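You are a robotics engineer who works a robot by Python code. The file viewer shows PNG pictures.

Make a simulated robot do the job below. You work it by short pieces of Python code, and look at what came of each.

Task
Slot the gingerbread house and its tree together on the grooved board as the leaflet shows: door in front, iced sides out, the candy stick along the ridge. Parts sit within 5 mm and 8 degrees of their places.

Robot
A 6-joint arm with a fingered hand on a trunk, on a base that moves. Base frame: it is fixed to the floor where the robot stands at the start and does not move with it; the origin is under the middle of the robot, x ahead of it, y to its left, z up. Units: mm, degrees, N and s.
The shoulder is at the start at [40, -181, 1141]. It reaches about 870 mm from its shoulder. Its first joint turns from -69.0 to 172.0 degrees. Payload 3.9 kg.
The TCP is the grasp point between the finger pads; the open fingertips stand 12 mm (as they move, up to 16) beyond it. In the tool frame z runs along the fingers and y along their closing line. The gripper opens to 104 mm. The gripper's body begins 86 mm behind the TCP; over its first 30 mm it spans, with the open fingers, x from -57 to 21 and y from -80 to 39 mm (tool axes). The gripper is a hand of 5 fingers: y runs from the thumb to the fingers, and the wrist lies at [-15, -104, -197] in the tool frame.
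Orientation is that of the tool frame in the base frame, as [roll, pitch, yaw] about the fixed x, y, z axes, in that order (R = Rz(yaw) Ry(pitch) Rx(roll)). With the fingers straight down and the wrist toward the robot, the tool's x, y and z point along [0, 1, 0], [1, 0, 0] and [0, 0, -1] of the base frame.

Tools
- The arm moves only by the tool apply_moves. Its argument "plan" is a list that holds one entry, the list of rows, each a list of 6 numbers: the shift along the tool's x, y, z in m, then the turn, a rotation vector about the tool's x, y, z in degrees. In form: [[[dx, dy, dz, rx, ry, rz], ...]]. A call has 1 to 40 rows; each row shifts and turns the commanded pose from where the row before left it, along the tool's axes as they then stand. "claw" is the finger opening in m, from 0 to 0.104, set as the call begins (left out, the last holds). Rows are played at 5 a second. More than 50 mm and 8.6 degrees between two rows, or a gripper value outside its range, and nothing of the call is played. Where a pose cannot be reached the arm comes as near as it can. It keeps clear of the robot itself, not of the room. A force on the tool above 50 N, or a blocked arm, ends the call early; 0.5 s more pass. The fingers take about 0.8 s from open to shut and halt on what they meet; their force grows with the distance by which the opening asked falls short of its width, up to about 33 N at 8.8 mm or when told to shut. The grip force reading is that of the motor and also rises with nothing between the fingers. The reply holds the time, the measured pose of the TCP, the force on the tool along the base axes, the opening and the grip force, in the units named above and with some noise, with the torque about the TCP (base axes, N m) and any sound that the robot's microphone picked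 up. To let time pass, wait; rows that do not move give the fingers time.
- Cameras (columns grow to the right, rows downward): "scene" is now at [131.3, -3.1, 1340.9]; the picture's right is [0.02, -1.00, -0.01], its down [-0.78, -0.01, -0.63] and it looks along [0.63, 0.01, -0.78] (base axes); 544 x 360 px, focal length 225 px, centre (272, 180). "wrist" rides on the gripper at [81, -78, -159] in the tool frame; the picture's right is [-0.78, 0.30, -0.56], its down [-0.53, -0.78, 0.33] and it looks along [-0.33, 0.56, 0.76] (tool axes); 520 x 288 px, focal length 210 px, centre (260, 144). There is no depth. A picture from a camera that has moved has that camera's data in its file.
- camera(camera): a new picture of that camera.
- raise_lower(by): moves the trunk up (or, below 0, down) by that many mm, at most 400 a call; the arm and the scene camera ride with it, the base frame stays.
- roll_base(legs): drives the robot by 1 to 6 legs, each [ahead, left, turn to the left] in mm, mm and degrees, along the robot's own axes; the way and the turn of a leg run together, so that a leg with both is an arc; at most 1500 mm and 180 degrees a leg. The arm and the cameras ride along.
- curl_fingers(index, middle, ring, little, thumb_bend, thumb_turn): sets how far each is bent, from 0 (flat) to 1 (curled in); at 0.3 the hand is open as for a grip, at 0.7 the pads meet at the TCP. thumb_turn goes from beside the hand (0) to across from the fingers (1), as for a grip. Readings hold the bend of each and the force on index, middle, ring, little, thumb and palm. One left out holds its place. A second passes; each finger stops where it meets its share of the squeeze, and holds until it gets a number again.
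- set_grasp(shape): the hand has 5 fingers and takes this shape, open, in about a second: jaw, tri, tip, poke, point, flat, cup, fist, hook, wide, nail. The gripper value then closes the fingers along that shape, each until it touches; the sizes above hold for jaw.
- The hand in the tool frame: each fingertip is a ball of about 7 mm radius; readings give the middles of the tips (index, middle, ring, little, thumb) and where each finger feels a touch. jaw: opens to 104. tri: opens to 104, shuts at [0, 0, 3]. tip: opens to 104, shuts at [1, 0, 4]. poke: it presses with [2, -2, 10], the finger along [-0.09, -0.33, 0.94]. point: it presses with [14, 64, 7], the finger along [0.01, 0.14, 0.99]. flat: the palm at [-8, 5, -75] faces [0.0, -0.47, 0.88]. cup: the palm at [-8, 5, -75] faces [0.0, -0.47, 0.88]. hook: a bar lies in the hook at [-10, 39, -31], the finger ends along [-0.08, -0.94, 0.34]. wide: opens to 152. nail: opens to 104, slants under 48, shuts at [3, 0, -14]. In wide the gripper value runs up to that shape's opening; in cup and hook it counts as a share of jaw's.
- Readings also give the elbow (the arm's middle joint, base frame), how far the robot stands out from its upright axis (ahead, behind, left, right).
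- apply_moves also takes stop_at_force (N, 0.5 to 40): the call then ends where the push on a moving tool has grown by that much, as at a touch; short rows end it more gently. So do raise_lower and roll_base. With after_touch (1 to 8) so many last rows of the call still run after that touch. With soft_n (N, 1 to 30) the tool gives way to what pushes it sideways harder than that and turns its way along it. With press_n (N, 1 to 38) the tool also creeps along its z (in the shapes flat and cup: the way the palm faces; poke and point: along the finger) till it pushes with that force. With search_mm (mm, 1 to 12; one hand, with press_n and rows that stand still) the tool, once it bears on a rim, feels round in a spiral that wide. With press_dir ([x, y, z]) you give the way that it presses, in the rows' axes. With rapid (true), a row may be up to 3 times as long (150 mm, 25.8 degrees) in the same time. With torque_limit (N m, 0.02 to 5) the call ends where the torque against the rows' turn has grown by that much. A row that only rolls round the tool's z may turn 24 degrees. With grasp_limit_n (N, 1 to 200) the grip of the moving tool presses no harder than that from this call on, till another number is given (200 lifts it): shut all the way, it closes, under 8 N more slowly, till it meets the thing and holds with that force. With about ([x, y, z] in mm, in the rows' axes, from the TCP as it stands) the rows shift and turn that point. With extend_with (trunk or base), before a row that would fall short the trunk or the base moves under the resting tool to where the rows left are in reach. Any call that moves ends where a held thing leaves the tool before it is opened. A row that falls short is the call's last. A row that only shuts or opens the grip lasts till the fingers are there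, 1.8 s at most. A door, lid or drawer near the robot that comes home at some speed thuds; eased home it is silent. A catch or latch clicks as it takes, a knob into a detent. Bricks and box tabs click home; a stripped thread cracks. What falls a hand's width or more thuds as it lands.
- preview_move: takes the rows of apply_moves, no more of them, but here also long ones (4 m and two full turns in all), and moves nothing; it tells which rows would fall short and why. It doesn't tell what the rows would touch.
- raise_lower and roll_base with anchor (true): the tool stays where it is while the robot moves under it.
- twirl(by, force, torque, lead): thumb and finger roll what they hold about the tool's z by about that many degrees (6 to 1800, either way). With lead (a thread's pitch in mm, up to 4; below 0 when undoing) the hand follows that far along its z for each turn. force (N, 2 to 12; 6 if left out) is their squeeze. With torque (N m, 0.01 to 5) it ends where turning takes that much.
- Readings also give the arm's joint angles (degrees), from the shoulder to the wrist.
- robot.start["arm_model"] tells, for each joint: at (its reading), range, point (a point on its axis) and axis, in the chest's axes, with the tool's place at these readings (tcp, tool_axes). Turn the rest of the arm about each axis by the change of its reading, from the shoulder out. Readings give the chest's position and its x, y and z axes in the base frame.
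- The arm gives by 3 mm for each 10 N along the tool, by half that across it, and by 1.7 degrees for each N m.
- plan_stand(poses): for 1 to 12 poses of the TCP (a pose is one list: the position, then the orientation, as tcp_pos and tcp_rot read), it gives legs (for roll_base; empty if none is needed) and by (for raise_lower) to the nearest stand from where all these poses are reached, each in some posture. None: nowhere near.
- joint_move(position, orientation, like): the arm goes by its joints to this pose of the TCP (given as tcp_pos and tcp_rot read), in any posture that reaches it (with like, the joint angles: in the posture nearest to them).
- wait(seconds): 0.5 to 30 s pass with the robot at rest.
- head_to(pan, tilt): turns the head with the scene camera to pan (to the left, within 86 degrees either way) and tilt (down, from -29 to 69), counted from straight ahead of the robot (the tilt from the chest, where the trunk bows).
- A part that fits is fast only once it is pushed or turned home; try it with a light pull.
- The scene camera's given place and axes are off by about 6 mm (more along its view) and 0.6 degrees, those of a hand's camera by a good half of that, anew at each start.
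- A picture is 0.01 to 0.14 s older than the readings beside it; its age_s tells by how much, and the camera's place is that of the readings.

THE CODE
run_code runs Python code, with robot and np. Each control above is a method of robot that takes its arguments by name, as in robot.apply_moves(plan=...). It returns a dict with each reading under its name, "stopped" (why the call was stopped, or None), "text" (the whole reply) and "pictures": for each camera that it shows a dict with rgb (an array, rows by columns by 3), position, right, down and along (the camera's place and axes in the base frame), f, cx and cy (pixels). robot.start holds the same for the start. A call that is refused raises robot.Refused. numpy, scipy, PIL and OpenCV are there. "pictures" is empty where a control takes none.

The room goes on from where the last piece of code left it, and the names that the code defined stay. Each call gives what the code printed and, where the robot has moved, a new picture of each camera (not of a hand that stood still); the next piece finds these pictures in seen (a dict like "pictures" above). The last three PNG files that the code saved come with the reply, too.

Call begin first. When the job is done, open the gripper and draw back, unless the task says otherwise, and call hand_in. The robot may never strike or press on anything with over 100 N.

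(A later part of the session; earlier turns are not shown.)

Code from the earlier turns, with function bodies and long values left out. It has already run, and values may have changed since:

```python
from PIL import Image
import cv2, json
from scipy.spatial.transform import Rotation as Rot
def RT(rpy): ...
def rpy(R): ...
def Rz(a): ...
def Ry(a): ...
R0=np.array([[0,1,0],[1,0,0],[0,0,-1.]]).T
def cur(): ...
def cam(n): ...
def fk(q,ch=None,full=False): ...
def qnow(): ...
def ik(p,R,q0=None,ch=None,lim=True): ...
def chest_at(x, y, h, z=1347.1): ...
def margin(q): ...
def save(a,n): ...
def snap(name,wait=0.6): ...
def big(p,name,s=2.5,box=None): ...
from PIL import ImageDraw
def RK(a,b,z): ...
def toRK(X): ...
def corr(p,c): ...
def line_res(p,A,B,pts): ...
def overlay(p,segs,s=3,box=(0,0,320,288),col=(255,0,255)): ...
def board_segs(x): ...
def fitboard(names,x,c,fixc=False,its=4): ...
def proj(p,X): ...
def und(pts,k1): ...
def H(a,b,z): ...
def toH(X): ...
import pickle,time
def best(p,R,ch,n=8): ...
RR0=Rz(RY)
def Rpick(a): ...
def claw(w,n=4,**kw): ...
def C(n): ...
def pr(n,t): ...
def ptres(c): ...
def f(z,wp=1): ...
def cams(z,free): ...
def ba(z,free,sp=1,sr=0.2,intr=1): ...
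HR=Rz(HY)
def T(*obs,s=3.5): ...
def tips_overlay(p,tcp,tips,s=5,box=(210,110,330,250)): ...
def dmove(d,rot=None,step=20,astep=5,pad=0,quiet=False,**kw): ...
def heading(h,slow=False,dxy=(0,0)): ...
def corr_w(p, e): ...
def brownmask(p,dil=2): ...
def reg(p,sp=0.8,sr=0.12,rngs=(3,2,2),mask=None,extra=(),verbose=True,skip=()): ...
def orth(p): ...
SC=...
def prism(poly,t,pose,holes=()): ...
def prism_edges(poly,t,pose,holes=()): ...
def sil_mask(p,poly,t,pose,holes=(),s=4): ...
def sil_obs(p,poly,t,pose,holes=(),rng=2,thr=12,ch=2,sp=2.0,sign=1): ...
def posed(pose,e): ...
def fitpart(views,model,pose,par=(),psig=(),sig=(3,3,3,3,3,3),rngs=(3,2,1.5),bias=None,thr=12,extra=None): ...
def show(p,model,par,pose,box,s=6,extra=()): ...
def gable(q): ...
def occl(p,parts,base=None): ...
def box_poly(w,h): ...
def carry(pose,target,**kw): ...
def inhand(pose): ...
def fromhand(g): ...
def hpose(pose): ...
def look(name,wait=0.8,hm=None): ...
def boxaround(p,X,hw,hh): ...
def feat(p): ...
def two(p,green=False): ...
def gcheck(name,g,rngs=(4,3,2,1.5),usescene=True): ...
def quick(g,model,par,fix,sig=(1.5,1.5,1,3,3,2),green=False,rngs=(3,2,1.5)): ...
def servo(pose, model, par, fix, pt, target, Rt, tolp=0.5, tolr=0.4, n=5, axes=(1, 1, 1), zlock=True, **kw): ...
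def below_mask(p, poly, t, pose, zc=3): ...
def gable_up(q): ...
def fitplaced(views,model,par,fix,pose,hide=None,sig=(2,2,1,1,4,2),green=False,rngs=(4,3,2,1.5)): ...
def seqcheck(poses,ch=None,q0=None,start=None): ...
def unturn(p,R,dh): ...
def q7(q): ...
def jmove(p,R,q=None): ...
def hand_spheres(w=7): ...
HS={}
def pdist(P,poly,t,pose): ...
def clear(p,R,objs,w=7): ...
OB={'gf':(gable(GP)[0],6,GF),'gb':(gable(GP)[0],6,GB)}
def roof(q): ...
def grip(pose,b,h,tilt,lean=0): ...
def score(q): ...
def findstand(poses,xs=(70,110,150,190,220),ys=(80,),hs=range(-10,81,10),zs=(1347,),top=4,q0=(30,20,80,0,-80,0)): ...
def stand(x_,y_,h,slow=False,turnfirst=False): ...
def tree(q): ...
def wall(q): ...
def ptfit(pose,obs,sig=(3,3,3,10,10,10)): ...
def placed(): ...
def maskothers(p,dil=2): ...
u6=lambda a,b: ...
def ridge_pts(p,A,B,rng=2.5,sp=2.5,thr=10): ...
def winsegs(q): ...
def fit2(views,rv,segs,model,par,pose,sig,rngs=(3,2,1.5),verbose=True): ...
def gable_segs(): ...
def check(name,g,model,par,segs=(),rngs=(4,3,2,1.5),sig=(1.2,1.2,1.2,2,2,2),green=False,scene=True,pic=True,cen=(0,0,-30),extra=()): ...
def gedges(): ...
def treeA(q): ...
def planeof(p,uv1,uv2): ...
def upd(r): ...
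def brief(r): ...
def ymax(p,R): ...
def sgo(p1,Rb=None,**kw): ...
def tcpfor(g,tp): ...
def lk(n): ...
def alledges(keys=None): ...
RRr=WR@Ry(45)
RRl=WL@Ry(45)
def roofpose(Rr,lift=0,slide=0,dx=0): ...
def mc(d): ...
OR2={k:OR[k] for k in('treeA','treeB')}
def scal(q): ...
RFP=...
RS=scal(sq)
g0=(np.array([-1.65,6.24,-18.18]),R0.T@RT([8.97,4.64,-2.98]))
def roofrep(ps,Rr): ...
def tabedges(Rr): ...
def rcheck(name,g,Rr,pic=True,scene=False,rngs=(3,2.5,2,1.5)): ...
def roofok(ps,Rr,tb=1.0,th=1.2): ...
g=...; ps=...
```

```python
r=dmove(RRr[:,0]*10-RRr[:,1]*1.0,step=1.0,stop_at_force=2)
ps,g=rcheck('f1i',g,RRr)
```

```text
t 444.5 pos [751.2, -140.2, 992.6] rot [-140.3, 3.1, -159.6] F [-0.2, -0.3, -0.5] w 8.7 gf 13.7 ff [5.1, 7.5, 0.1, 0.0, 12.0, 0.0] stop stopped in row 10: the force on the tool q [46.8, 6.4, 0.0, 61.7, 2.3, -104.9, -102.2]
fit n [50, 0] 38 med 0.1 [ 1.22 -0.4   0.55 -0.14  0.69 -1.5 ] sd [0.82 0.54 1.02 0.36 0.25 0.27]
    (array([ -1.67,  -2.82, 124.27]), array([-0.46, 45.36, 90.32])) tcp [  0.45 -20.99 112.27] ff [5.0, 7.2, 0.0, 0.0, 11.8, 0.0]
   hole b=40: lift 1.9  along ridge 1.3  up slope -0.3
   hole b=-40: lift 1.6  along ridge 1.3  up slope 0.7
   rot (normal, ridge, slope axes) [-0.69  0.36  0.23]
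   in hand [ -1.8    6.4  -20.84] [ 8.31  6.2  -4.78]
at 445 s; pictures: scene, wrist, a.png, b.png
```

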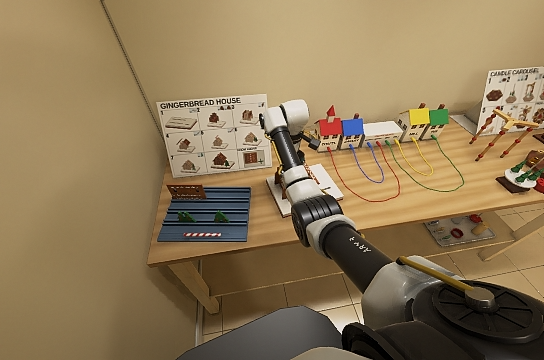

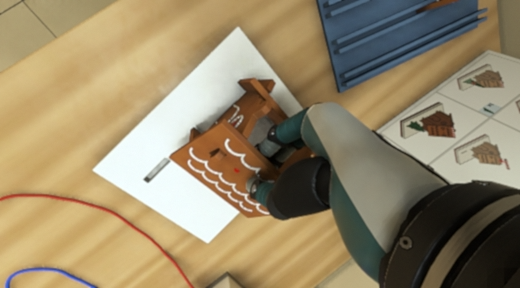

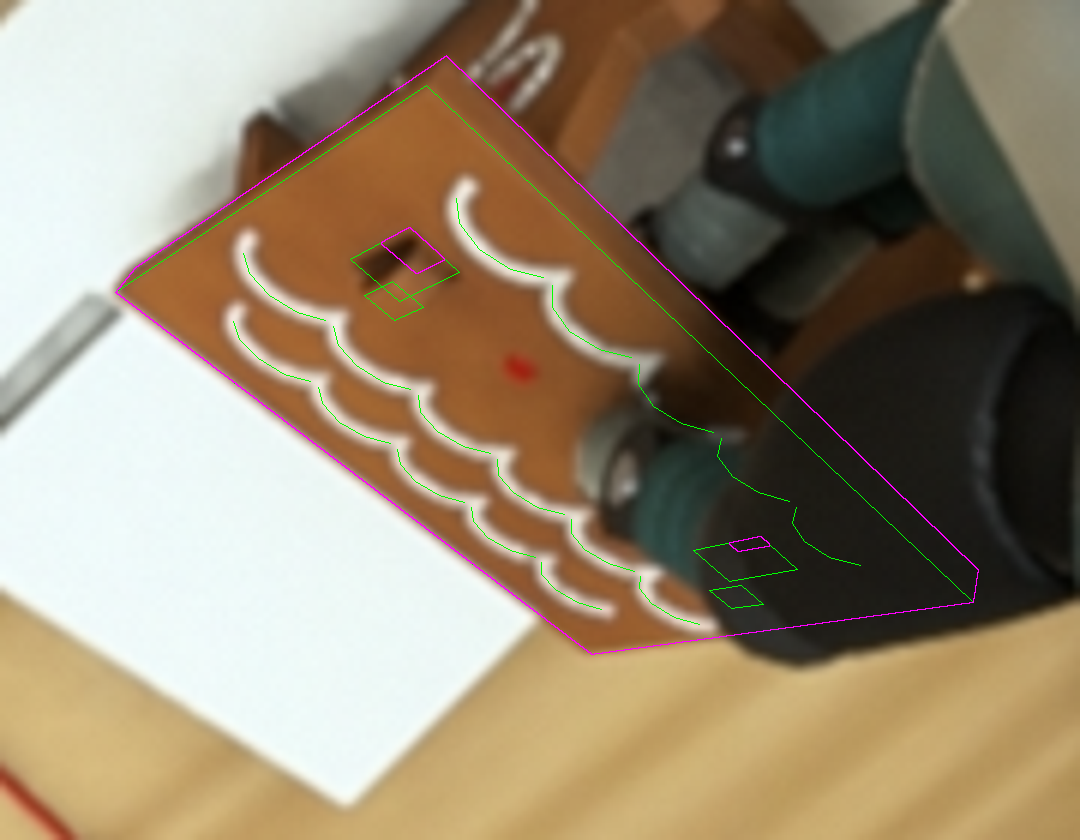

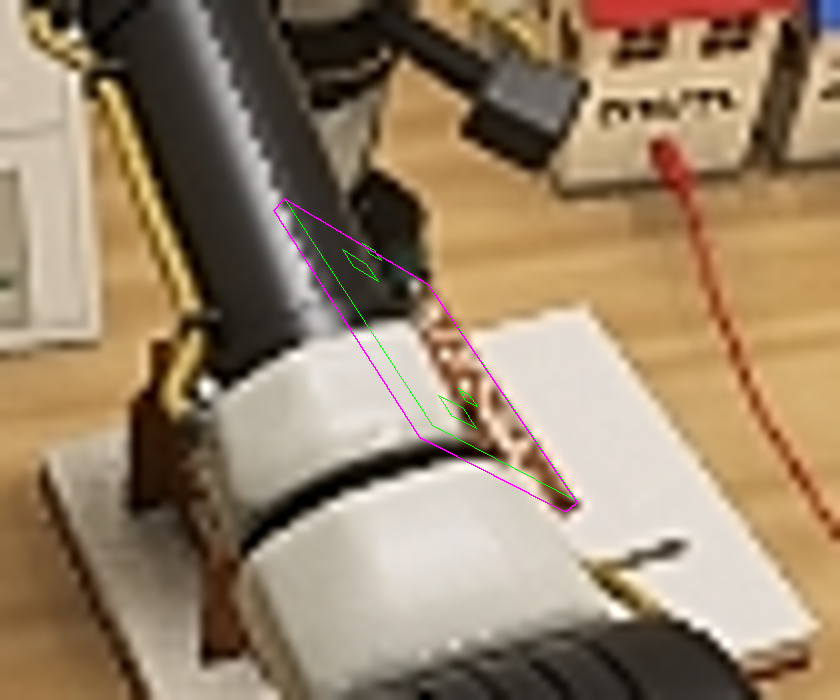

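```python
print([mc(clear(cur()[0]+RRr[:,2]*s,cur()[1],OB,24)) for s in (0,15,30,45)])
r=claw(14,3);brief(r)
r=claw(24,3);brief(r)
r=dmove(RRr[:,2]*42,step=4,stop_at_force=2.5)
r=dmove([0,0,20],step=8)
Wa,Sa=lk('h8')
pRR=fit2(two(maskothers(Wa)),Wa,RS,roof,RFP,roofpose(RRr,0,1),(2,1,2,2,2,2));roofrep(pRR,RRr)
save(show(Wa,roof,RFP,pRR,boxaround(Wa,H(0,-30,90),80,70),7,tabedges(RRr)),'a.png')
```

```text
[7.2, 11.4, 17.4, 24.4]
t 446.3 pos [749.5, -141.4, 994.5] rot [-140.2, 3.1, -159.6] F [-0.2, 0.6, -0.7] w 12.9 gf 0.1 ff [0.2, 0.1, 0.0, 0.0, 0.1, 0.1] stop None q [46.7, 6.4, 0.0, 62.0, 2.2, -105.0, -102.2]
t 447.4 pos [749.5, -141.4, 994.5] rot [-140.2, 3.1, -159.6] F [0.8, 0.0, -0.8] w 23.3 gf 0.0 ff [0.0, 0.0, 0.1, 0.1, 0.0, 0.1] stop None q [46.7, 6.4, 0.0, 62.0, 2.2, -105.0, -102.2]
t 450.0 pos [744.7, -111.3, 1023.7] rot [-140.2, 3.1, -159.6] F [-0.3, -0.8, 0.1] w 23.3 gf 0.2 ff [0.1, 0.1, 0.0, 0.0, 0.1, 0.0] stop None q [48.0, 3.0, 0.0, 65.6, -0.3, -110.0, -100.6]
t 451.0 pos [745.4, -110.3, 1045.1] rot [-140.2, 3.1, -159.6] F [-0.3, 0.5, -0.3] w 23.3 gf 0.0 ff [0.1, 0.1, 0.0, 0.0, 0.1, 0.0] stop None q [49.6, 3.1, 0.0, 66.7, -0.4, -112.7, -100.8]
fit n [51, 10] 55 med 0.11 [-1.11  1.16  1.22 -0.38  0.49  0.36] sd [0.67 0.47 0.98 0.33 0.2  0.2 ]
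   hole b=40: lift 1.6  along ridge 1.0  up slope -0.4
   hole b=-40: lift 1.1  along ridge 1.0  up slope 0.2
   rot (normal, ridge, slope axes) [-0.38  0.49  0.36]
at 452 s; pictures: scene, wrist, a.png
```

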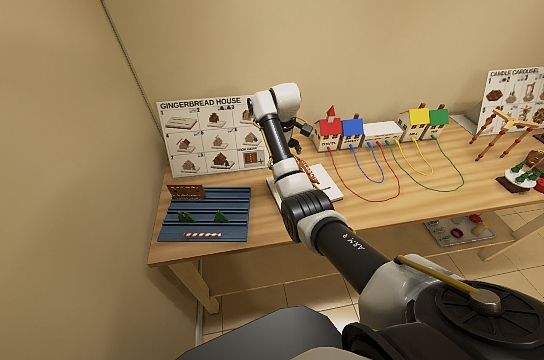

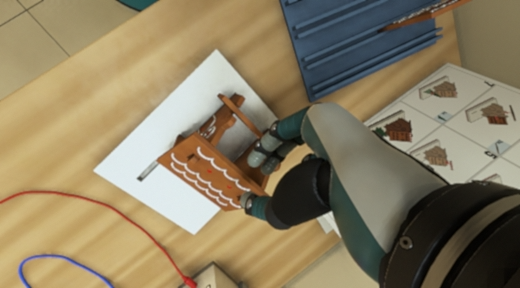

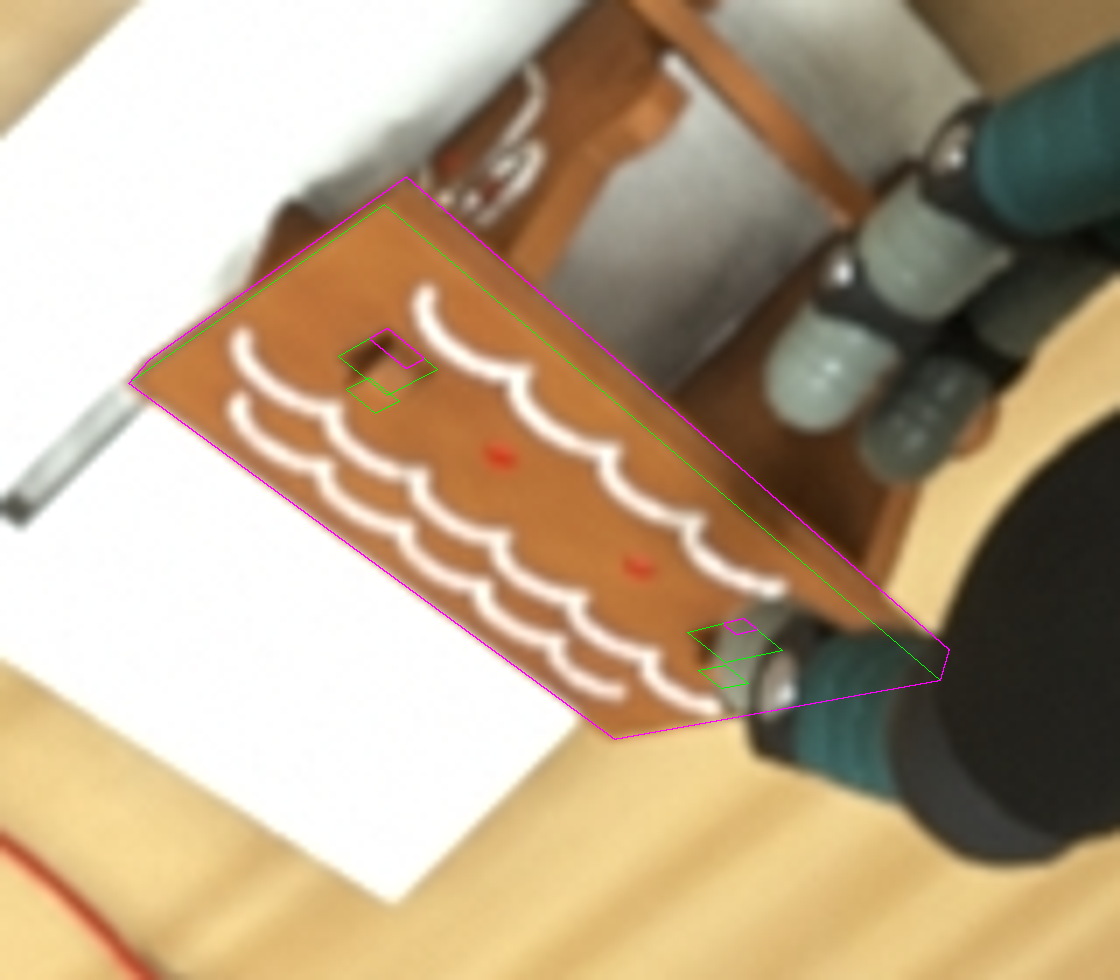

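```python
sgo(H(0,-30,185),HR@Rz(50)@Ry(15)@R0,quiet=True)
sgo(H(0,-110,175),HR@Rz(35)@R0,quiet=True)
Wb,Sb=lk('h9')
sgo(H(-30,-60,165),HR@Rz(-10)@Ry(-20)@R0,quiet=True)
Wd,Sd=lk('h10')
def only(p,keys):
    q=dict(p);m=q['mask'].copy()
    for k in keys: m|=cv2.dilate(sil_mask(p,*OB[k],s=1),np.ones((5,5),np.uint8))
    q['mask']=m;return q
pRR=fit2(two(maskothers(Wa))+two(maskothers(Wb))+two(maskothers(Wd)),Wb,RS,roof,RFP,roofpose(RRr,0,1),(2,1,2,2,2,2));roofrep(pRR,RRr)
OB['rr']=(roof(RFP)[0],6,pRR)
ex=alledges()+tabedges(RRr)+tabedges(RRl)
save(overlay(Wb,ex,6,boxaround(Wb,H(0,-10,80),90,80),(0,255,0)),'a.png');save(overlay(Wd,ex,6,boxaround(Wd,H(0,-10,80),90,80),(0,255,0)),'b.png')
```

```text
fit n [50, 11, 50, 31, 39, 30] 66 med 0.27 [-1.27  0.78  0.27 -0.2   0.61 -0.11] sd [0.37 0.27 0.21 0.19 0.2  0.14]
   hole b=40: lift 1.5  along ridge 0.7  up slope -1.2
   hole b=-40: lift 1.7  along ridge 0.7  up slope -0.9
   rot (normal, ridge, slope axes) [-0.2   0.61 -0.11]
at 460 s; pictures: scene, wrist, a.png, b.png
```

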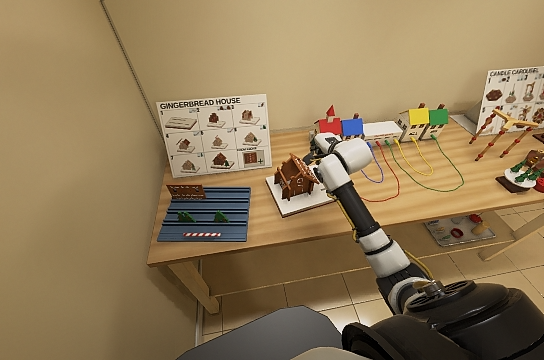

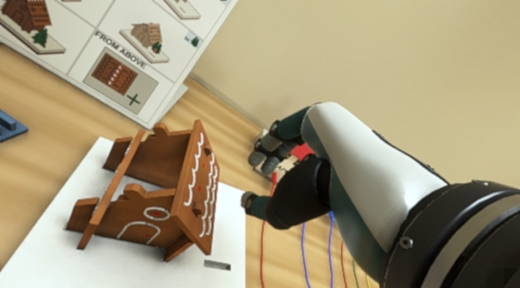

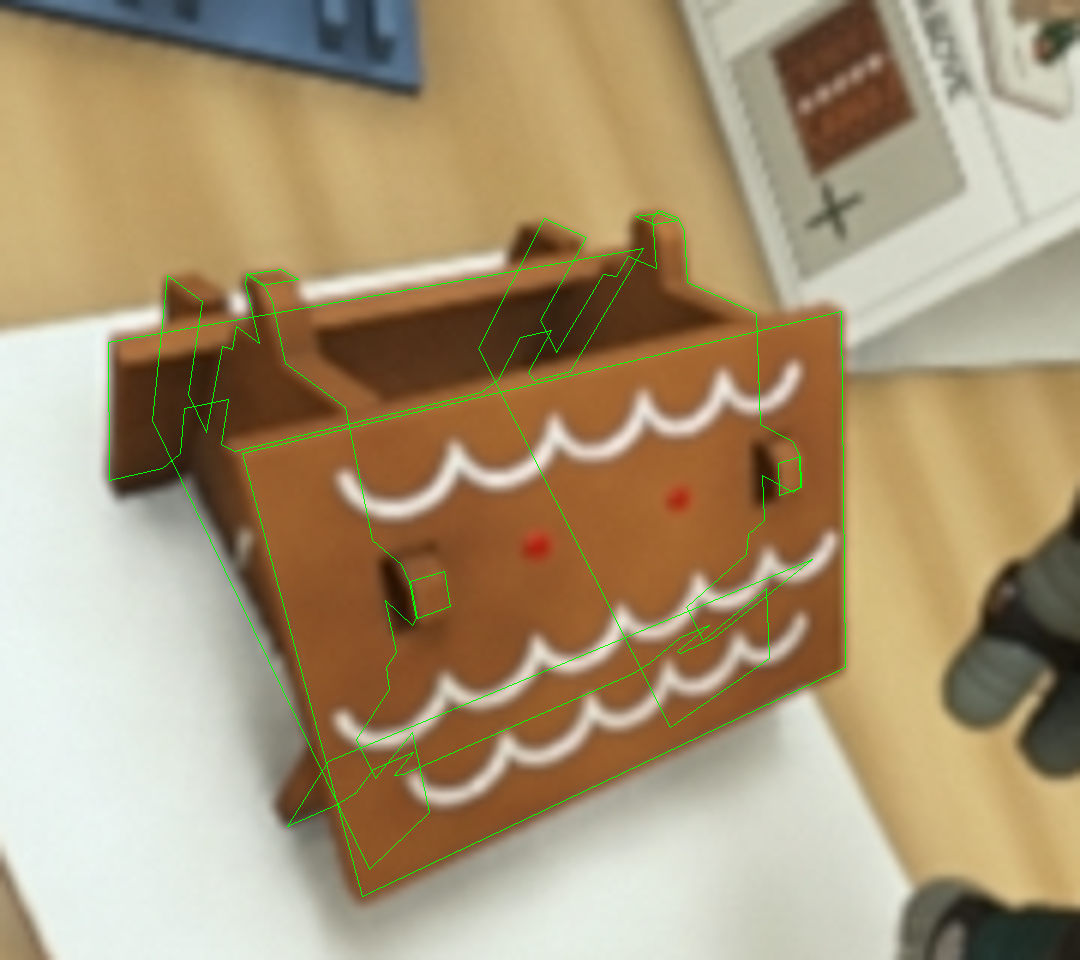

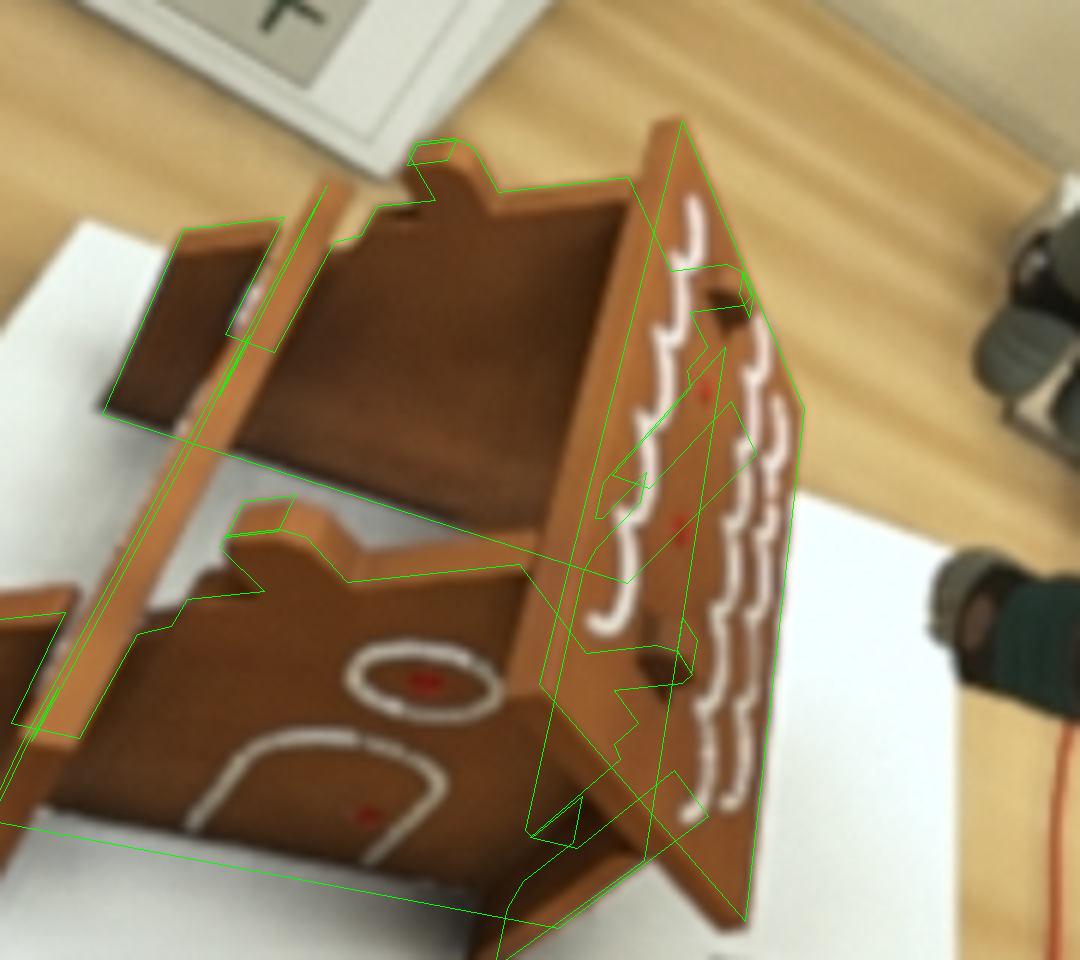

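```python
def score(q): return min(margin(q),q[1]+8,75-q[1],abs(q[4])-15,135-q[2])
pP,RP_=grip(roofpose(RRl,1.5),-54.5,-34,-82)
pP2,_=grip(roofpose(RRl,55),-54.5,-34,-82)
print(pP,pP+RP_@[-14,-104,-197])
t0=time.time()
_=findstand([(pP,RP_),(pP2,RP_)],xs=(-20,40,100),ys=(-200,-100,0,80),hs=range(-10,61,10),zs=(1347,1250,1150),top=8,q0=(9,15,109,-20,-66,165))
print(time.time()-t0)
```

```text
[ 683.58 -104.34  982.41] [ 478.38  -76.01 1065.53]
(15, -20, 80, 20, 1150, [array([ 27.,  19., 110., -13., -80., 157.]), array([ 34.,  10., 111., -19., -86., 151.])])
(11, 40, 80, 20, 1150, [array([ 19.,  19., 123., -14., -86., 159.]), array([ 28.,   7., 124., -22., -92., 148.])])
(8, -20, 80, 20, 1250, [array([ 17.,  15.,  98., -19., -62., 164.]), array([ 22.,   9., 102., -23., -69., 158.])])
(8, 40, 0, 30, 1150, [array([ 17.,  18., 126., -22., -91., 164.]), array([ 27.,   6., 125., -32., -95., 152.])])
(7, -20, 0, 30, 1150, [array([ 24.,  21., 114., -18., -86., 165.]), array([ 32.,  12., 113., -26., -91., 157.])])
(7, 40, -100, 40, 1150, [array([ 20.,  11., 123., -34., -94., 165.]), array([ 29.,   1., 120., -43., -96., 156.])])
(7, 40, 80, 20, 1250, [array([  8.,  15., 111., -20., -66., 165.]), array([ 13.,   6., 114., -25., -73., 157.])])
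(7, 100, 80, 20, 1250, [array([ -2.,  13., 122., -23., -69., 165.]), array([  5.,   1., 125., -29., -75., 154.])])
6.164966106414795
at 460 s; pictures: none, as the robot has not moved
```

```python
_=findstand([(pP,RP_),(pP2,RP_)],xs=(-20,40,100),ys=(-200,-100,0,80),hs=range(-10,61,10),zs=(1347,1250,1150),top=5,q0=(20,10,109,150,66,-15))
print()
_=findstand([(pP,RP_),(pP2,RP_)],xs=(-100,-60,-20,20),ys=(0,40,80),hs=range(5,36,5),zs=(1200,1150,1100,1050),top=8,q0=(27,19,110,-13,-80,157))
```

```text
(18, 100, -200, 50, 1347, [array([ -2.,  16., 114., 143.,  85.,   8.]), array([  4.,  10., 116., 138.,  88.,   0.])])
(16, -20, -200, 40, 1347, [array([ 20.,  13.,  86., 145.,  69.,   1.]), array([ 24.,   8.,  88., 142.,  73.,  -3.])])
(15, 40, -200, 50, 1347, [array([  5.,  23., 104., 149.,  82.,  10.]), array([ 10.,  18., 106., 146.,  86.,   3.])])
(14, 40, -100, 30, 1347, [array([  7.,  12., 102., 150.,  67.,  -6.]), array([ 11.,   6., 106., 146.,  71., -12.])])
(13, 100, -100, 40, 1347, [array([ -7.,  23., 118., 151.,  79.,   7.]), array([ -2.,  16., 122., 147.,  83.,  -2.])])

(20, -100, 80, 20, 1100, [array([ 45.,  19.,  94., -11., -78., 152.]), array([ 51.,  12.,  95., -17., -84., 149.])])
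(20, -100, 80, 20, 1050, [array([ 52.,  19.,  96.,  -9., -85., 149.]), array([ 59.,  12.,  96., -16., -90., 146.])])
(19, -100, 40, 25, 1050, [array([ 50.,  22.,  99., -11., -88., 153.]), array([ 57.,  14.,  98., -18., -92., 148.])])
(19, -60, 80, 20, 1100, [array([ 40.,  20., 104., -10., -84., 153.]), array([ 46.,  12., 105., -17., -89., 148.])])
(19, -60, 80, 20, 1050, [array([ 47.,  20., 107.,  -9., -91., 150.]), array([ 55.,  12., 105., -17., -96., 145.])])
(18, -20, 80, 20, 1100, [array([ 34.,  21., 114., -10., -89., 154.]), array([ 42.,  11., 114., -18., -94., 147.])])
(17, -100, 80, 20, 1150, [array([ 39.,  18.,  90., -13., -71., 155.]), array([ 44.,  12.,  92., -18., -77., 152.])])
(17, -60, 40, 25, 1050, [array([ 45.,  22., 109., -11., -94., 154.]), array([ 54.,  13., 107., -20., -98., 147.])])
at 460 s; pictures: none, as the robot has not moved
```

```python
roofL=(RK(695,403,964),RR0)
pB,RB_=grip(roofL,-54.5,-35,-78)
_=findstand([(pB-RB_[:,2]*40,RB_),(pB,RB_),(pB+[0,0,130],RB_)],xs=(0,40,80,120),ys=(0,60),hs=range(30,66,5),zs=(1145,),top=6,q0=(10,30,100,0,-40,100))
_=findstand([(pP,RP_),(pP2,RP_)],xs=(-10,10,30),ys=(60,75),hs=range(15,31,3),zs=(1145,),top=4,q0=(27,19,110,-13,-80,157))
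```

```text
(21, 80, 0, 40, 1145, [array([ 15.,  21., 110.,  14., -37.,  91.]), array([ 20.,  13., 105.,  12., -38.,  85.]), array([ 33.,  16., 114.,  13., -59.,  88.])])
(20, 0, 60, 30, 1145, [array([ 31.,  18.,  93.,  37., -38.,  66.]), array([ 35.,  12.,  87.,  33., -37.,  63.]), array([ 45.,  13.,  95.,  28., -54.,  73.])])
(20, 40, 0, 40, 1145, [array([ 20.,  23., 103.,  20., -35.,  88.]), array([ 26.,  16.,  97.,  17., -35.,  82.]), array([ 37.,  19., 106.,  17., -55.,  87.])])
(20, 40, 60, 35, 1145, [array([ 19.,  26., 105.,  29., -35.,  82.]), array([ 24.,  18., 100.,  26., -36.,  77.]), array([ 35.,  22., 108.,  25., -55.,  85.])])
(19, 0, 0, 35, 1145, [array([ 32.,  16.,  91.,  28., -36.,  72.]), array([ 36.,  11.,  84.,  25., -35.,  69.]), array([ 46.,  12.,  93.,  21., -52.,  77.])])
(19, 0, 60, 35, 1145, [array([ 25.,  27.,  96.,  36., -34.,  76.]), array([ 30.,  20.,  91.,  32., -35.,  71.]), array([ 41.,  23.,  99.,  29., -52.,  80.])])
(15, -10, 60, 21, 1145, [array([ 27.,  16., 113., -16., -83., 156.]), array([ 34.,   7., 113., -23., -88., 149.])])
(14, 10, 60, 21, 1145, [array([ 25.,  16., 117., -16., -85., 156.]), array([ 32.,   6., 117., -24., -90., 148.])])
(13, -10, 75, 18, 1145, [array([ 29.,  14., 111., -15., -81., 153.]), array([ 36.,   5., 112., -23., -87., 147.])])
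(13, -10, 75, 21, 1145, [array([ 26.,  20., 114., -12., -83., 159.]), array([ 33.,  11., 114., -20., -89., 151.])])
at 460 s; pictures: none, as the robot has not moved
```

```python
sgo([720,-200,1130],Rz(-10)@Ry(-25)@R0,quiet=True)
stand(5,55,33)
r=upd(robot.raise_lower(by=-200,anchor=True));brief(r);print(r['chest position'],r['stands out'],r['elbow'])
upd(robot.head_to(pan=-25,tilt=35))
way=[(pB-RB_[:,2]*50+[-20,0,130],RB_),(pB-RB_[:,2]*50+[0,0,30],RB_),(pB-RB_[:,2]*40,RB_),(pB,RB_)]
seqcheck(way)
```

```text
t 463.5 pos [660.1, -0.4, 1132.5] rot [155.2, 0.1, 101.1] F [-0.4, 0.9, 0.1] w 23.3 gf 0.1 ff [0.0, 0.1, 0.0, 0.1, 0.0, 0.1] stop None q [14.0, 30.2, 0.0, 117.6, 2.7, -74.5, 31.0]
[2.4, 53.5, 33.1]
t 467.1 pos [660.5, -1.8, 1132.4] rot [155.2, 0.0, 101.0] F [-0.1, 0.5, 0.4] w 23.3 gf 0.0 ff [0.0, 0.0, 0.1, 0.0, 0.0, 0.0] stop None q [52.3, 34.4, 0.0, 123.3, 15.0, -108.6, 23.7]
[6.4, 49.9, 1146.0] [561.0, 320.0, 284.0, 453.0] [420.5, -119.2, 976.0]
   [ 716.08  170.08 1070.12] 10.3 [ 35.89  26.24 107.77  31.15 -54.51  84.02]
   [736.08 170.08 970.12] 36.9 [ 29.44  23.89  97.91  34.44 -40.12  74.92]
   [737.79 179.72 938.04] 44.2 [ 28.7   21.21  94.17  34.93 -36.48  70.87]
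   [744.63 218.24 929.73] 37.9 [ 33.01  14.88  88.5   31.5  -35.99  67.31]
at 468 s; pictures: scene, wrist
```

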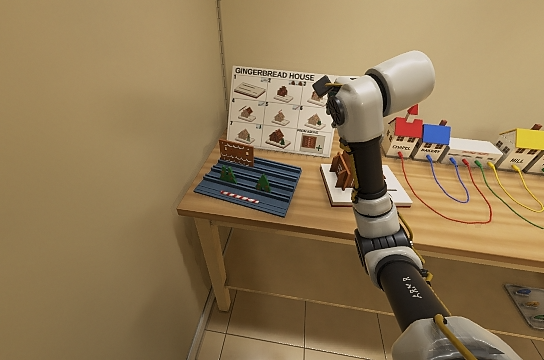

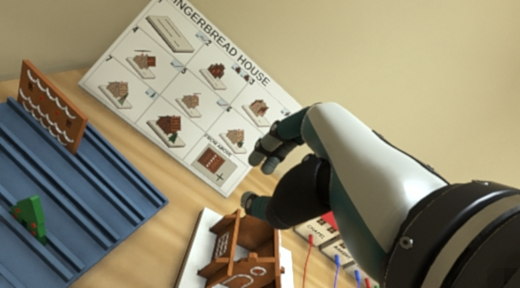

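```python
def arm_spheres(q,ch=None):
    p,R,pts,axs=fk(q,ch,True);wc=p+R@[-14,-104,-197];S=[];N=[]
    def cap(a,b,r1,r2,n):
        for t in np.linspace(0,1,12):S.append([*(a+(b-a)*t),r1+(r2-r1)*t]);N.append(n)
    cap(pts[1],pts[2],60,55,'upper');cap(pts[2],pts[2]+(pts[4]-pts[2])*.4,58,42,'elbow');cap(pts[2]+(pts[4]-pts[2])*.4,pts[4],36,36,'fore')
    cap(pts[4],pts[4]+axs[4]*70,42,42,'drum')
    return np.array(S),N,pts,axs
Sx=corr(cam('scene'),SC);Sp,N,pts,axs=arm_spheres(qnow())
im=Image.fromarray(Sx['rgb']).resize((1088,720),Image.BICUBIC);d=ImageDraw.Draw(im)
pt,Rt=cur();Hs=HS[7][0];allS=np.vstack([Sp[24:],np.c_[Hs[:,:3]@Rt.T+pt,Hs[:,3]][np.array([n in('wrist','cam') for n in HS[7][1]])][::4]])
for s_ in allS:
    z=(s_[:3]-Sx['position'])@Sx['along'];u=proj(Sx,s_[:3])*2;r_=s_[3]*Sx['f']/z*2;d.ellipse([u[0]-r_,u[1]-r_,u[0]+r_,u[1]+r_],outline=(255,0,255))
im.crop((500,50,1000,650)).resize((1000,1200)).save('a.png')
def armclear(p,R,objs,q0=None,ch=None):
    q,e=ik(np.array(p,float),R,q0,ch);Sp,N,pts,axs=arm_spheres(q,ch);out={}
    for k,(poly,t,pose) in objs.items():
        d=pdist(Sp[:,:3],poly,t,pose)-Sp[:,3];i=d.argmin();out[k]=(round(float(d[i])),N[i])
    return out
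print(armclear(pB,RB_,{**OR2,**OB},[33,15,88,31,-36,67]))
print(armclear(*way[2],{**OR2,**OB},[33,15,88,31,-36,67]),clear(*way[2],{**OR2,**OB},18))
print(armclear(pP,RP_,{**OR2,**OB},[27,16,113,-16,-83,156],chest_at(2,53,21,1146)),clear(pP,RP_,{**OR2,**OB},7))
```

```text
{'treeA': (179, 'drum'), 'treeB': (69, 'drum'), 'rails': (42, 'drum'), 'table': (30, 'fore'), 'board': (26, 'drum'), 'gf': (29, 'drum'), 'gb': (85, 'drum'), 'wr': (127, 'drum'), 'wl': (40, 'drum'), 'rr': (103, 'drum')}
{'treeA': (219, 'drum'), 'treeB': (109, 'drum'), 'rails': (70, 'drum'), 'table': (37, 'fore'), 'board': (26, 'drum'), 'gf': (9, 'drum'), 'gb': (84, 'drum'), 'wr': (92, 'drum'), 'wl': (9, 'drum'), 'rr': (66, 'drum')} {'treeA': (96.7, 'thumb'), 'treeB': (52.7, 'thumb'), 'rails': (16.8, 'little'), 'table': (33.8, 'little'), 'board': (56.3, 'wrist'), 'gf': (70.0, 'wrist'), 'gb': (125.5, 'wrist'), 'wr': (152.7, 'wrist'), 'wl': (72.4, 'wrist'), 'rr': (117.9, 'wrist')}
{'treeA': (360, 'drum'), 'treeB': (258, 'drum'), 'rails': (217, 'drum'), 'table': (141, 'fore'), 'board': (194, 'drum'), 'gf': (191, 'drum'), 'gb': (265, 'drum'), 'wr': (217, 'drum'), 'wl': (189, 'drum'), 'rr': (179, 'drum')} {'treeA': (340.3, 'little'), 'treeB': (227.5, 'little'), 'rails': (172.7, 'little'), 'table': (69.9, 'little'), 'board': (52.0, 'little'), 'gf': (3.2, 'index'), 'gb': (83.3, 'index'), 'wr': (37.9, 'index'), 'wl': (15.3, 'middle'), 'rr': (16.0, 'index')}
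at 468 s; pictures: a.png
```

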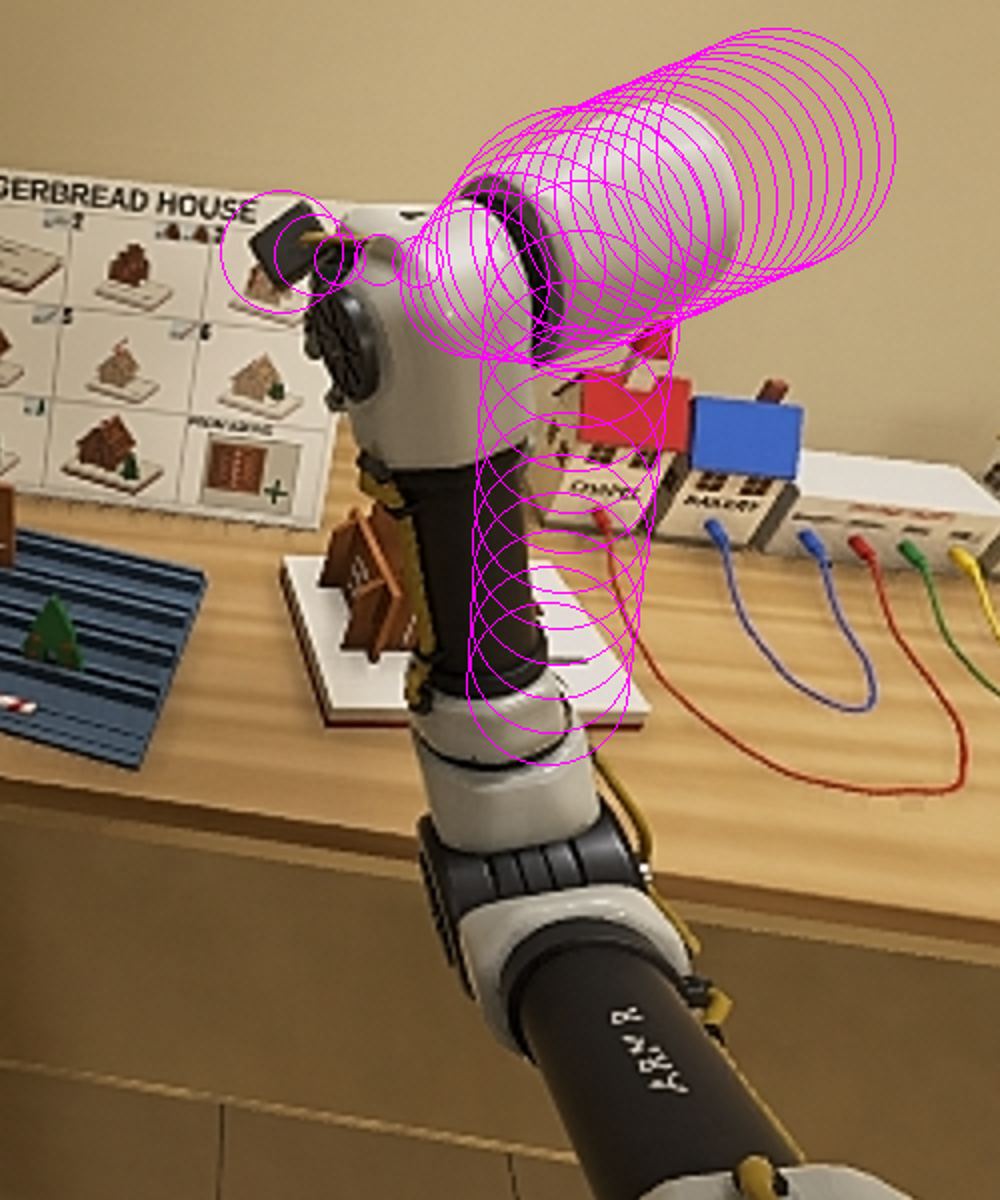

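```python
import inspect
print(brief() if callable(brief) else brief)
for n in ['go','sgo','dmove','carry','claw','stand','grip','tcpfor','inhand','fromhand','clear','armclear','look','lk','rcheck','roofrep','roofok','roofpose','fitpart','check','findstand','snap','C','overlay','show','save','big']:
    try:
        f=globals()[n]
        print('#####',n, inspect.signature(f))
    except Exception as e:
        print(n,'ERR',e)
print(way)
print(pB,rpy(RB_))
```

```text
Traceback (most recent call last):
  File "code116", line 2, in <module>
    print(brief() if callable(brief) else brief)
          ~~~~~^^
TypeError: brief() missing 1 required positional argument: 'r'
at 468 s; pictures: none, as the robot has not moved
```

```python
import inspect
print(way)
print(pB,rpy(RB_))
```

```text
[(array([ 716.08,  170.08, 1070.12]), array([[ 0.04,  0.98,  0.17],
       [ 0.2 , -0.17,  0.96],
       [ 0.98,  0.  , -0.21]])), (array([736.08, 170.08, 970.12]), array([[ 0.04,  0.98,  0.17],
       [ 0.2 , -0.17,  0.96],
       [ 0.98,  0.  , -0.21]])), (array([737.79, 179.72, 938.04]), array([[ 0.04,  0.98,  0.17],
       [ 0.2 , -0.17,  0.96],
       [ 0.98,  0.  , -0.21]])), (array([744.63, 218.24, 929.73]), array([[ 0.04,  0.98,  0.17],
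       [ 0.2 , -0.17,  0.96],
       [ 0.98,  0.  , -0.21]]))]
[744.63 218.24 929.73] [-180.    -78.     79.93]
at 468 s; pictures: none, as the robot has not moved
```

```python
print(RFP,RS)
S=cam('scene');Wp=cam('wrist');big(S,'s.png',2.2);big(Wp,'w.png',2.2)
print(cur()[0],rpy(cur()[1]))
```

```text
[61.01 94.3  40.03 10.1  24.62 40.37  5.99] [(array([ -3.8 , -28.9 , -11.52]), array([ -3.8 , -32.34, -15.21])), (array([ -3.8 , -32.34, -15.21]), array([ -3.8 , -37.36, -16.59])), (array([ -3.8 , -37.36, -16.59]), array([ -3.8 , -42.38, -15.21])), (array([ -3.8 , -42.38, -15.21]), array([ -3.8 , -45.83, -11.52])), (array([ -3.8 , -10.22, -11.52]), array([ -3.8 , -13.66, -15.21])), (array([ -3.8 , -13.66, -15.21]), array([ -3.8 , -18.68, -16.59])), (array([ -3.8 , -18.68, -16.59]), array([ -3.8 , -23.7 , -15.21])), (array([ -3.8 , -23.7 , -15.21]), array([ -3.8 , -27.15, -11.52])), (array([ -3.8 ,   8.47, -11.52]), array([ -3.8 ,   5.02, -15.21])), (array([ -3.8 ,   5.02, -15.21]), array([ -3.8 ,   0.  , -16.59])), (array([ -3.8 ,   0.  , -16.59]), array([ -3.8 ,  -5.02, -15.21])), (array([ -3.8 ,  -5.02, -15.21]), array([ -3.8 ,  -8.47, -11.52])), (array([ -3.8 ,  27.15, -11.52]), array([ -3.8 ,  23.7 , -15.21])), (array([ -3.8 ,  23.7 , -15.21]), array([ -3.8 ,  18.68, -16.59])), (array([ -3.8 ,  18.68, -16.59]), array([ -3.8 ,  13.66, -15.21])), (array([ -3.8 ,  13.66, -15.21]), array([ -3.8 ,  10.22, -11.52])), (array([ -3.8 ,  45.83, -11.52]), array([ -3.8 ,  42.38, -15.21])), (array([ -3.8 ,  42.38, -15.21]), array([ -3.8 ,  37.36, -16.59])), (array([ -3.8 ,  37.36, -16.59]), array([ -3.8 ,  32.34, -15.21])), (array([ -3.8 ,  32.34, -15.21]), array([ -3.8 ,  28.9 , -11.52])), (array([ -3.8 , -38.24, -56.69]), array([ -3.8 , -41.68, -60.38])), (array([ -3.8 , -41.68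, -60.38]), array([ -3.8 , -46.7 , -61.75])), (array([ -3.8 , -46.7 , -61.75]), array([ -3.8 , -51.72, -60.38])), (array([ -3.8 , -51.72, -60.38]), array([ -3.8 , -55.17, -56.69])), (array([ -3.8 , -19.56, -56.69]), array([ -3.8 , -23.  , -60.38])), (array([ -3.8 , -23.  , -60.38]), array([ -3.8 , -28.02, -61.75])), (array([ -3.8 , -28.02, -61.75]), array([ -3.8 , -33.04, -60.38])), (array([ -3.8 , -33.04, -60.38]), array([ -3.8 , -36.49, -56.69])), (array([ -3.8 ,  -0.88, -56.69]), array([ -3.8 ,  -4.32, -60.38])), (array([ -3.8 ,  -4.32, -60.38]), array([ -3.8 ,  -9.34, -61.75])), (array([ -3.8 ,  -9.34, -61.75]), array([ -3.8 , -14.36, -60.38])), (array([ -3.8 , -14.36, -60.38]), array([ -3.8 , -17.81, -56.69])), (array([ -3.8 ,  17.81, -56.69]), array([ -3.8 ,  14.36, -60.38])), (array([ -3.8 ,  14.36, -60.38]), array([ -3.8 ,   9.34, -61.75])), (array([ -3.8 ,   9.34, -61.75]), array([ -3.8 ,   4.32, -60.38])), (array([ -3.8 ,   4.32, -60.38]), array([ -3.8 ,   0.88, -56.69])), (array([ -3.8 ,  36.49, -56.69]), array([ -3.8 ,  33.04, -60.38])), (array([ -3.8 ,  33.04, -60.38]), array([ -3.8 ,  28.02, -61.75])), (array([ -3.8 ,  28.02, -61.75]), array([ -3.8 ,  23.  , -60.38])), (array([ -3.8 ,  23.  , -60.38]), array([ -3.8 ,  19.56, -56.69])), (array([ -3.8 ,  55.17, -56.69]), array([ -3.8 ,  51.72, -60.38])), (array([ -3.8 ,  51.72, -60.38]), array([ -3.8 ,  46.7 , -61.75])), (array([ -3.8 ,  46.7 , -61.75]), array([ -3.8 ,  41.68, -60.38])), (array([ -3.8 ,  41.68, -60.38]), array([ -3.8 ,  38.24, -56.69])), (array([ -3.8 , -28.9 , -75.29]), array([ -3.8 , -32.34, -78.98])), (array([ -3.8 , -32.34, -78.98]), array([ -3.8 , -37.36, -80.35])), (array([ -3.8 , -37.36, -80.35]), array([ -3.8 , -42.38, -78.98])), (array([ -3.8 , -42.38, -78.98]), array([ -3.8 , -45.83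, -75.29])), (array([ -3.8 , -10.22, -75.29]), array([ -3.8 , -13.66, -78.98])), (array([ -3.8 , -13.66, -78.98]), array([ -3.8 , -18.68, -80.35])), (array([ -3.8 , -18.68, -80.35]), array([ -3.8 , -23.7 , -78.98])), (array([ -3.8 , -23.7 , -78.98]), array([ -3.8 , -27.15, -75.29])), (array([ -3.8 ,   8.47, -75.29]), array([ -3.8 ,   5.02, -78.98])), (array([ -3.8 ,   5.02, -78.98]), array([ -3.8 ,   0.  , -80.35])), (array([ -3.8 ,   0.  , -80.35]), array([ -3.8 ,  -5.02, -78.98])), (array([ -3.8 ,  -5.02, -78.98]), array([ -3.8 ,  -8.47, -75.29])), (array([ -3.8 ,  27.15, -75.29]), array([ -3.8 ,  23.7 , -78.98])), (array([ -3.8 ,  23.7 , -78.98]), array([ -3.8 ,  18.68, -80.35])), (array([ -3.8 ,  18.68, -80.35]), array([ -3.8 ,  13.66, -78.98])), (array([ -3.8 ,  13.66, -78.98]), array([ -3.8 ,  10.22, -75.29])), (array([ -3.8 ,  45.83, -75.29]), array([ -3.8 ,  42.38, -78.98])), (array([ -3.8 ,  42.38, -78.98]), array([ -3.8 ,  37.36, -80.35])), (array([ -3.8 ,  37.36, -80.35]), array([ -3.8 ,  32.34, -78.98])), (array([ -3.8 ,  32.34, -78.98]), array([ -3.8 ,  28.9 , -75.29]))]
[ 660.6   -0.9 1131.9] [155.2   0.1 101. ]
at 468 s; pictures: s.png, w.png
```

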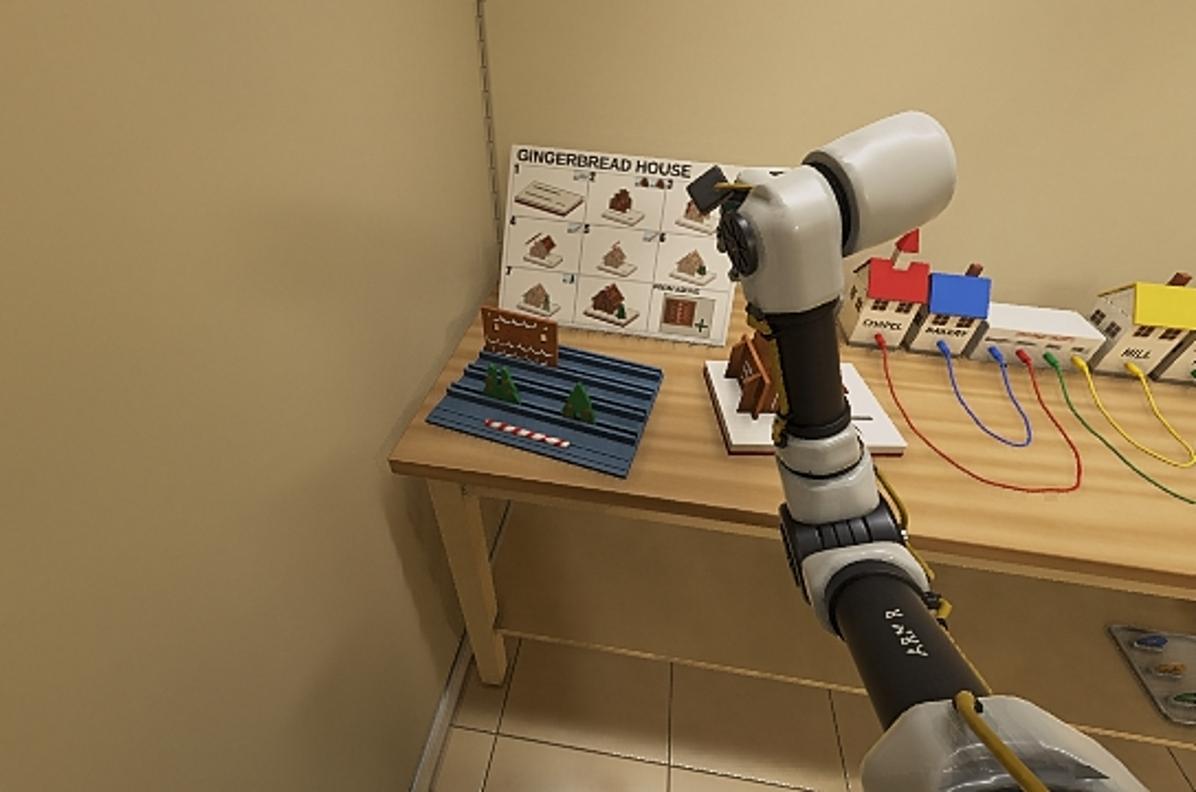

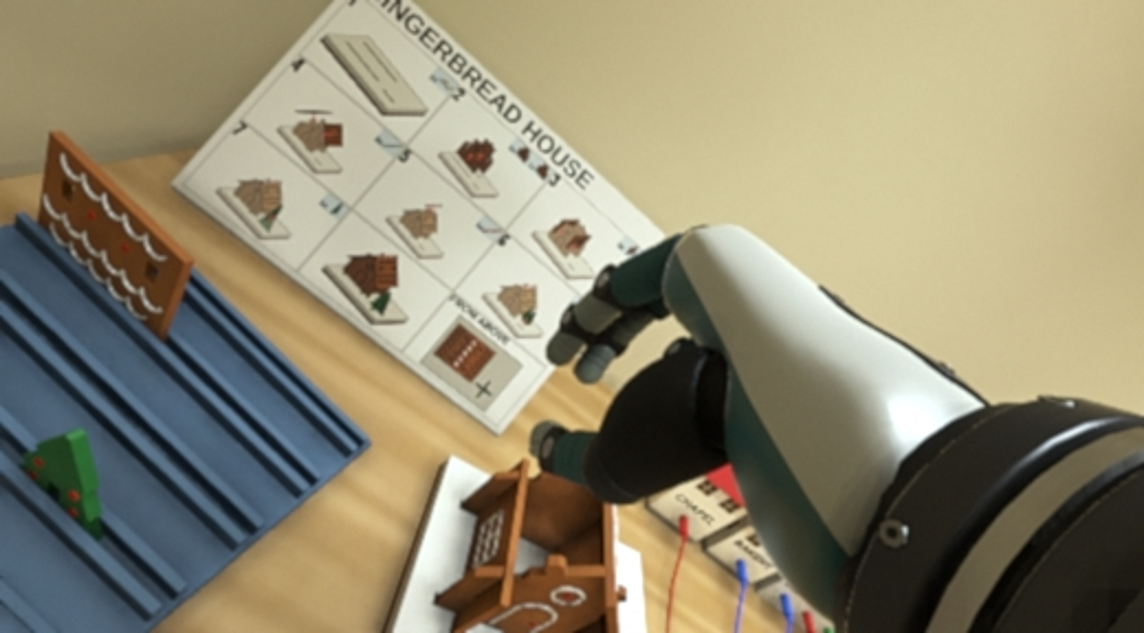

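```python
seqcheck(way)
for p_,R_ in way: print(clear(p_,R_,{**OB,**OR2},22)); print('   ',armclear(p_,R_,{**OB,**OR2},q0=(33,15,88,31,-36,67)))
```

```text
[ 716.08  170.08 1070.12] 10.3 [ 35.89  26.24 107.77  31.15 -54.51  84.02]
   [736.08 170.08 970.12] 36.9 [ 29.44  23.89  97.91  34.44 -40.12  74.92]
   [737.79 179.72 938.04] 44.2 [ 28.7   21.21  94.17  34.93 -36.48  70.87]
   [744.63 218.24 929.73] 37.9 [ 33.01  14.88  88.5   31.5  -35.99  67.31]
{'gf': (135.8, 'wrist'), 'gb': (160.3, 'palm2'), 'wr': (202.2, 'wrist'), 'wl': (146.9, 'wrist'), 'rr': (143.2, 'wrist'), 'treeA': (155.8, 'thumb'), 'treeB': (116.1, 'little'), 'rails': (148.9, 'little'), 'table': (165.9, 'little'), 'board': (177.2, 'wrist')}
    {'gf': (92, 'drum'), 'gb': (143, 'drum'), 'wr': (157, 'drum'), 'wl': (117, 'drum'), 'rr': (93, 'drum'), 'treeA': (279, 'drum'), 'treeB': (183, 'drum'), 'rails': (167, 'fore'), 'table': (93, 'elbow'), 'board': (154, 'fore')}
{'gf': (76.7, 'wrist'), 'gb': (119.3, 'palm2'), 'wr': (150.0, 'wrist'), 'wl': (74.8, 'wrist'), 'rr': (106.5, 'wrist'), 'treeA': (108.0, 'thumb'), 'treeB': (60.8, 'thumb'), 'rails': (48.9, 'little'), 'table': (65.9, 'little'), 'board': (79.6, 'wrist')}
    {'gf': (22, 'drum'), 'gb': (91, 'drum'), 'wr': (88, 'drum'), 'wl': (16, 'drum'), 'rr': (45, 'drum'), 'treeA': (238, 'drum'), 'treeB': (129, 'drum'), 'rails': (101, 'drum'), 'table': (57, 'fore'), 'board': (63, 'drum')}
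{'gf': (70.0, 'wrist'), 'gb': (125.5, 'wrist'), 'wr': (152.7, 'wrist'), 'wl': (72.4, 'wrist'), 'rr': (117.9, 'wrist'), 'treeA': (95.2, 'thumb'), 'treeB': (51.7, 'thumb'), 'rails': (16.8, 'little'), 'table': (33.8, 'little'), 'board': (56.3, 'wrist')}
    {'gf': (9, 'drum'), 'gb': (84, 'drum'), 'wr': (92, 'drum'), 'wl': (9, 'drum'), 'rr': (66, 'drum'), 'treeA': (219, 'drum'), 'treeB': (109, 'drum'), 'rails': (70, 'drum'), 'table': (37, 'fore'), 'board': (26, 'drum')}
{'gf': (91.1, 'wrist'), 'gb': (140.5, 'wrist'), 'wr': (184.4, 'wrist'), 'wl': (99.9, 'wrist'), 'rr': (150.2, 'wrist'), 'treeA': (73.6, 'thumb'), 'treeB': (25.2, 'wrist'), 'rails': (8.5, 'little'), 'table': (25.5, 'little'), 'board': (75.7, 'wrist')}
    {'gf': (29, 'drum'), 'gb': (85, 'drum'), 'wr': (127, 'drum'), 'wl': (40, 'drum'), 'rr': (103, 'drum'), 'treeA': (179, 'drum'), 'treeB': (69, 'drum'), 'rails': (42, 'drum'), 'table': (30, 'fore'), 'board': (26, 'drum')}
at 468 s; pictures: none, as the robot has not moved
```

```python
from scipy.spatial.transform import Slerp
def pathclear(p1,R1,objs,n=8,start=None,q0=None,ch=None,w=22):
    p0,Ra=cur() if start is None else start
    sl=Slerp([0,1],Rot.from_matrix([Ra,R1]));q=qnow() if q0 is None else q0
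    worstA=(999,);worstH=(999,)
    for t in np.linspace(0,1,n+1):
        p=p0+(np.array(p1)-p0)*t;R=sl(t).as_matrix()
        q,e=ik(p,R,q,ch)
        a=armclear(p,R,objs,q0=q,ch=ch);k=min(a,key=lambda k:a[k][0])
        if a[k][0]<worstA[0]:worstA=(a[k][0],k,a[k][1],round(t,2))
        a=clear(p,R,objs,w);k=min(a,key=lambda k:a[k][0])
        if a[k][0]<worstH[0]:worstH=(a[k][0],k,a[k][1],round(t,2))
    print('arm',worstA,'hand',worstH,'q',q.round());return q
ALL={**OB,**OR2}
pathclear(*way[0],ALL)
r=sgo(*way[0],step=25,astep=5)
snap('rl0');S=cam('scene')
save(show(C('rl0'),roof,RFP,roofL,boxaround(C('rl0'),roofL[0]-[0,0,40],90,70),6),'a.png')
```

```text
arm (92, 'gf', 'drum', np.float64(1.0)) hand (116.1, 'treeB', 'little', np.float64(1.0)) q [ 36.  26. 108.  31. -55.  84.]
t 472.7 pos [715.4, 170.6, 1071.6] rot [-178.9, -78.1, 78.8] F [-0.5, -0.4, -0.3] w 23.3 gf 0.0 ff [0.0, 0.1, 0.0, 0.0, 0.0, 0.0] stop None q [36.2, 25.7, 0.0, 108.7, 30.4, -55.7, 84.5]
at 473 s; pictures: scene, wrist, a.png
```

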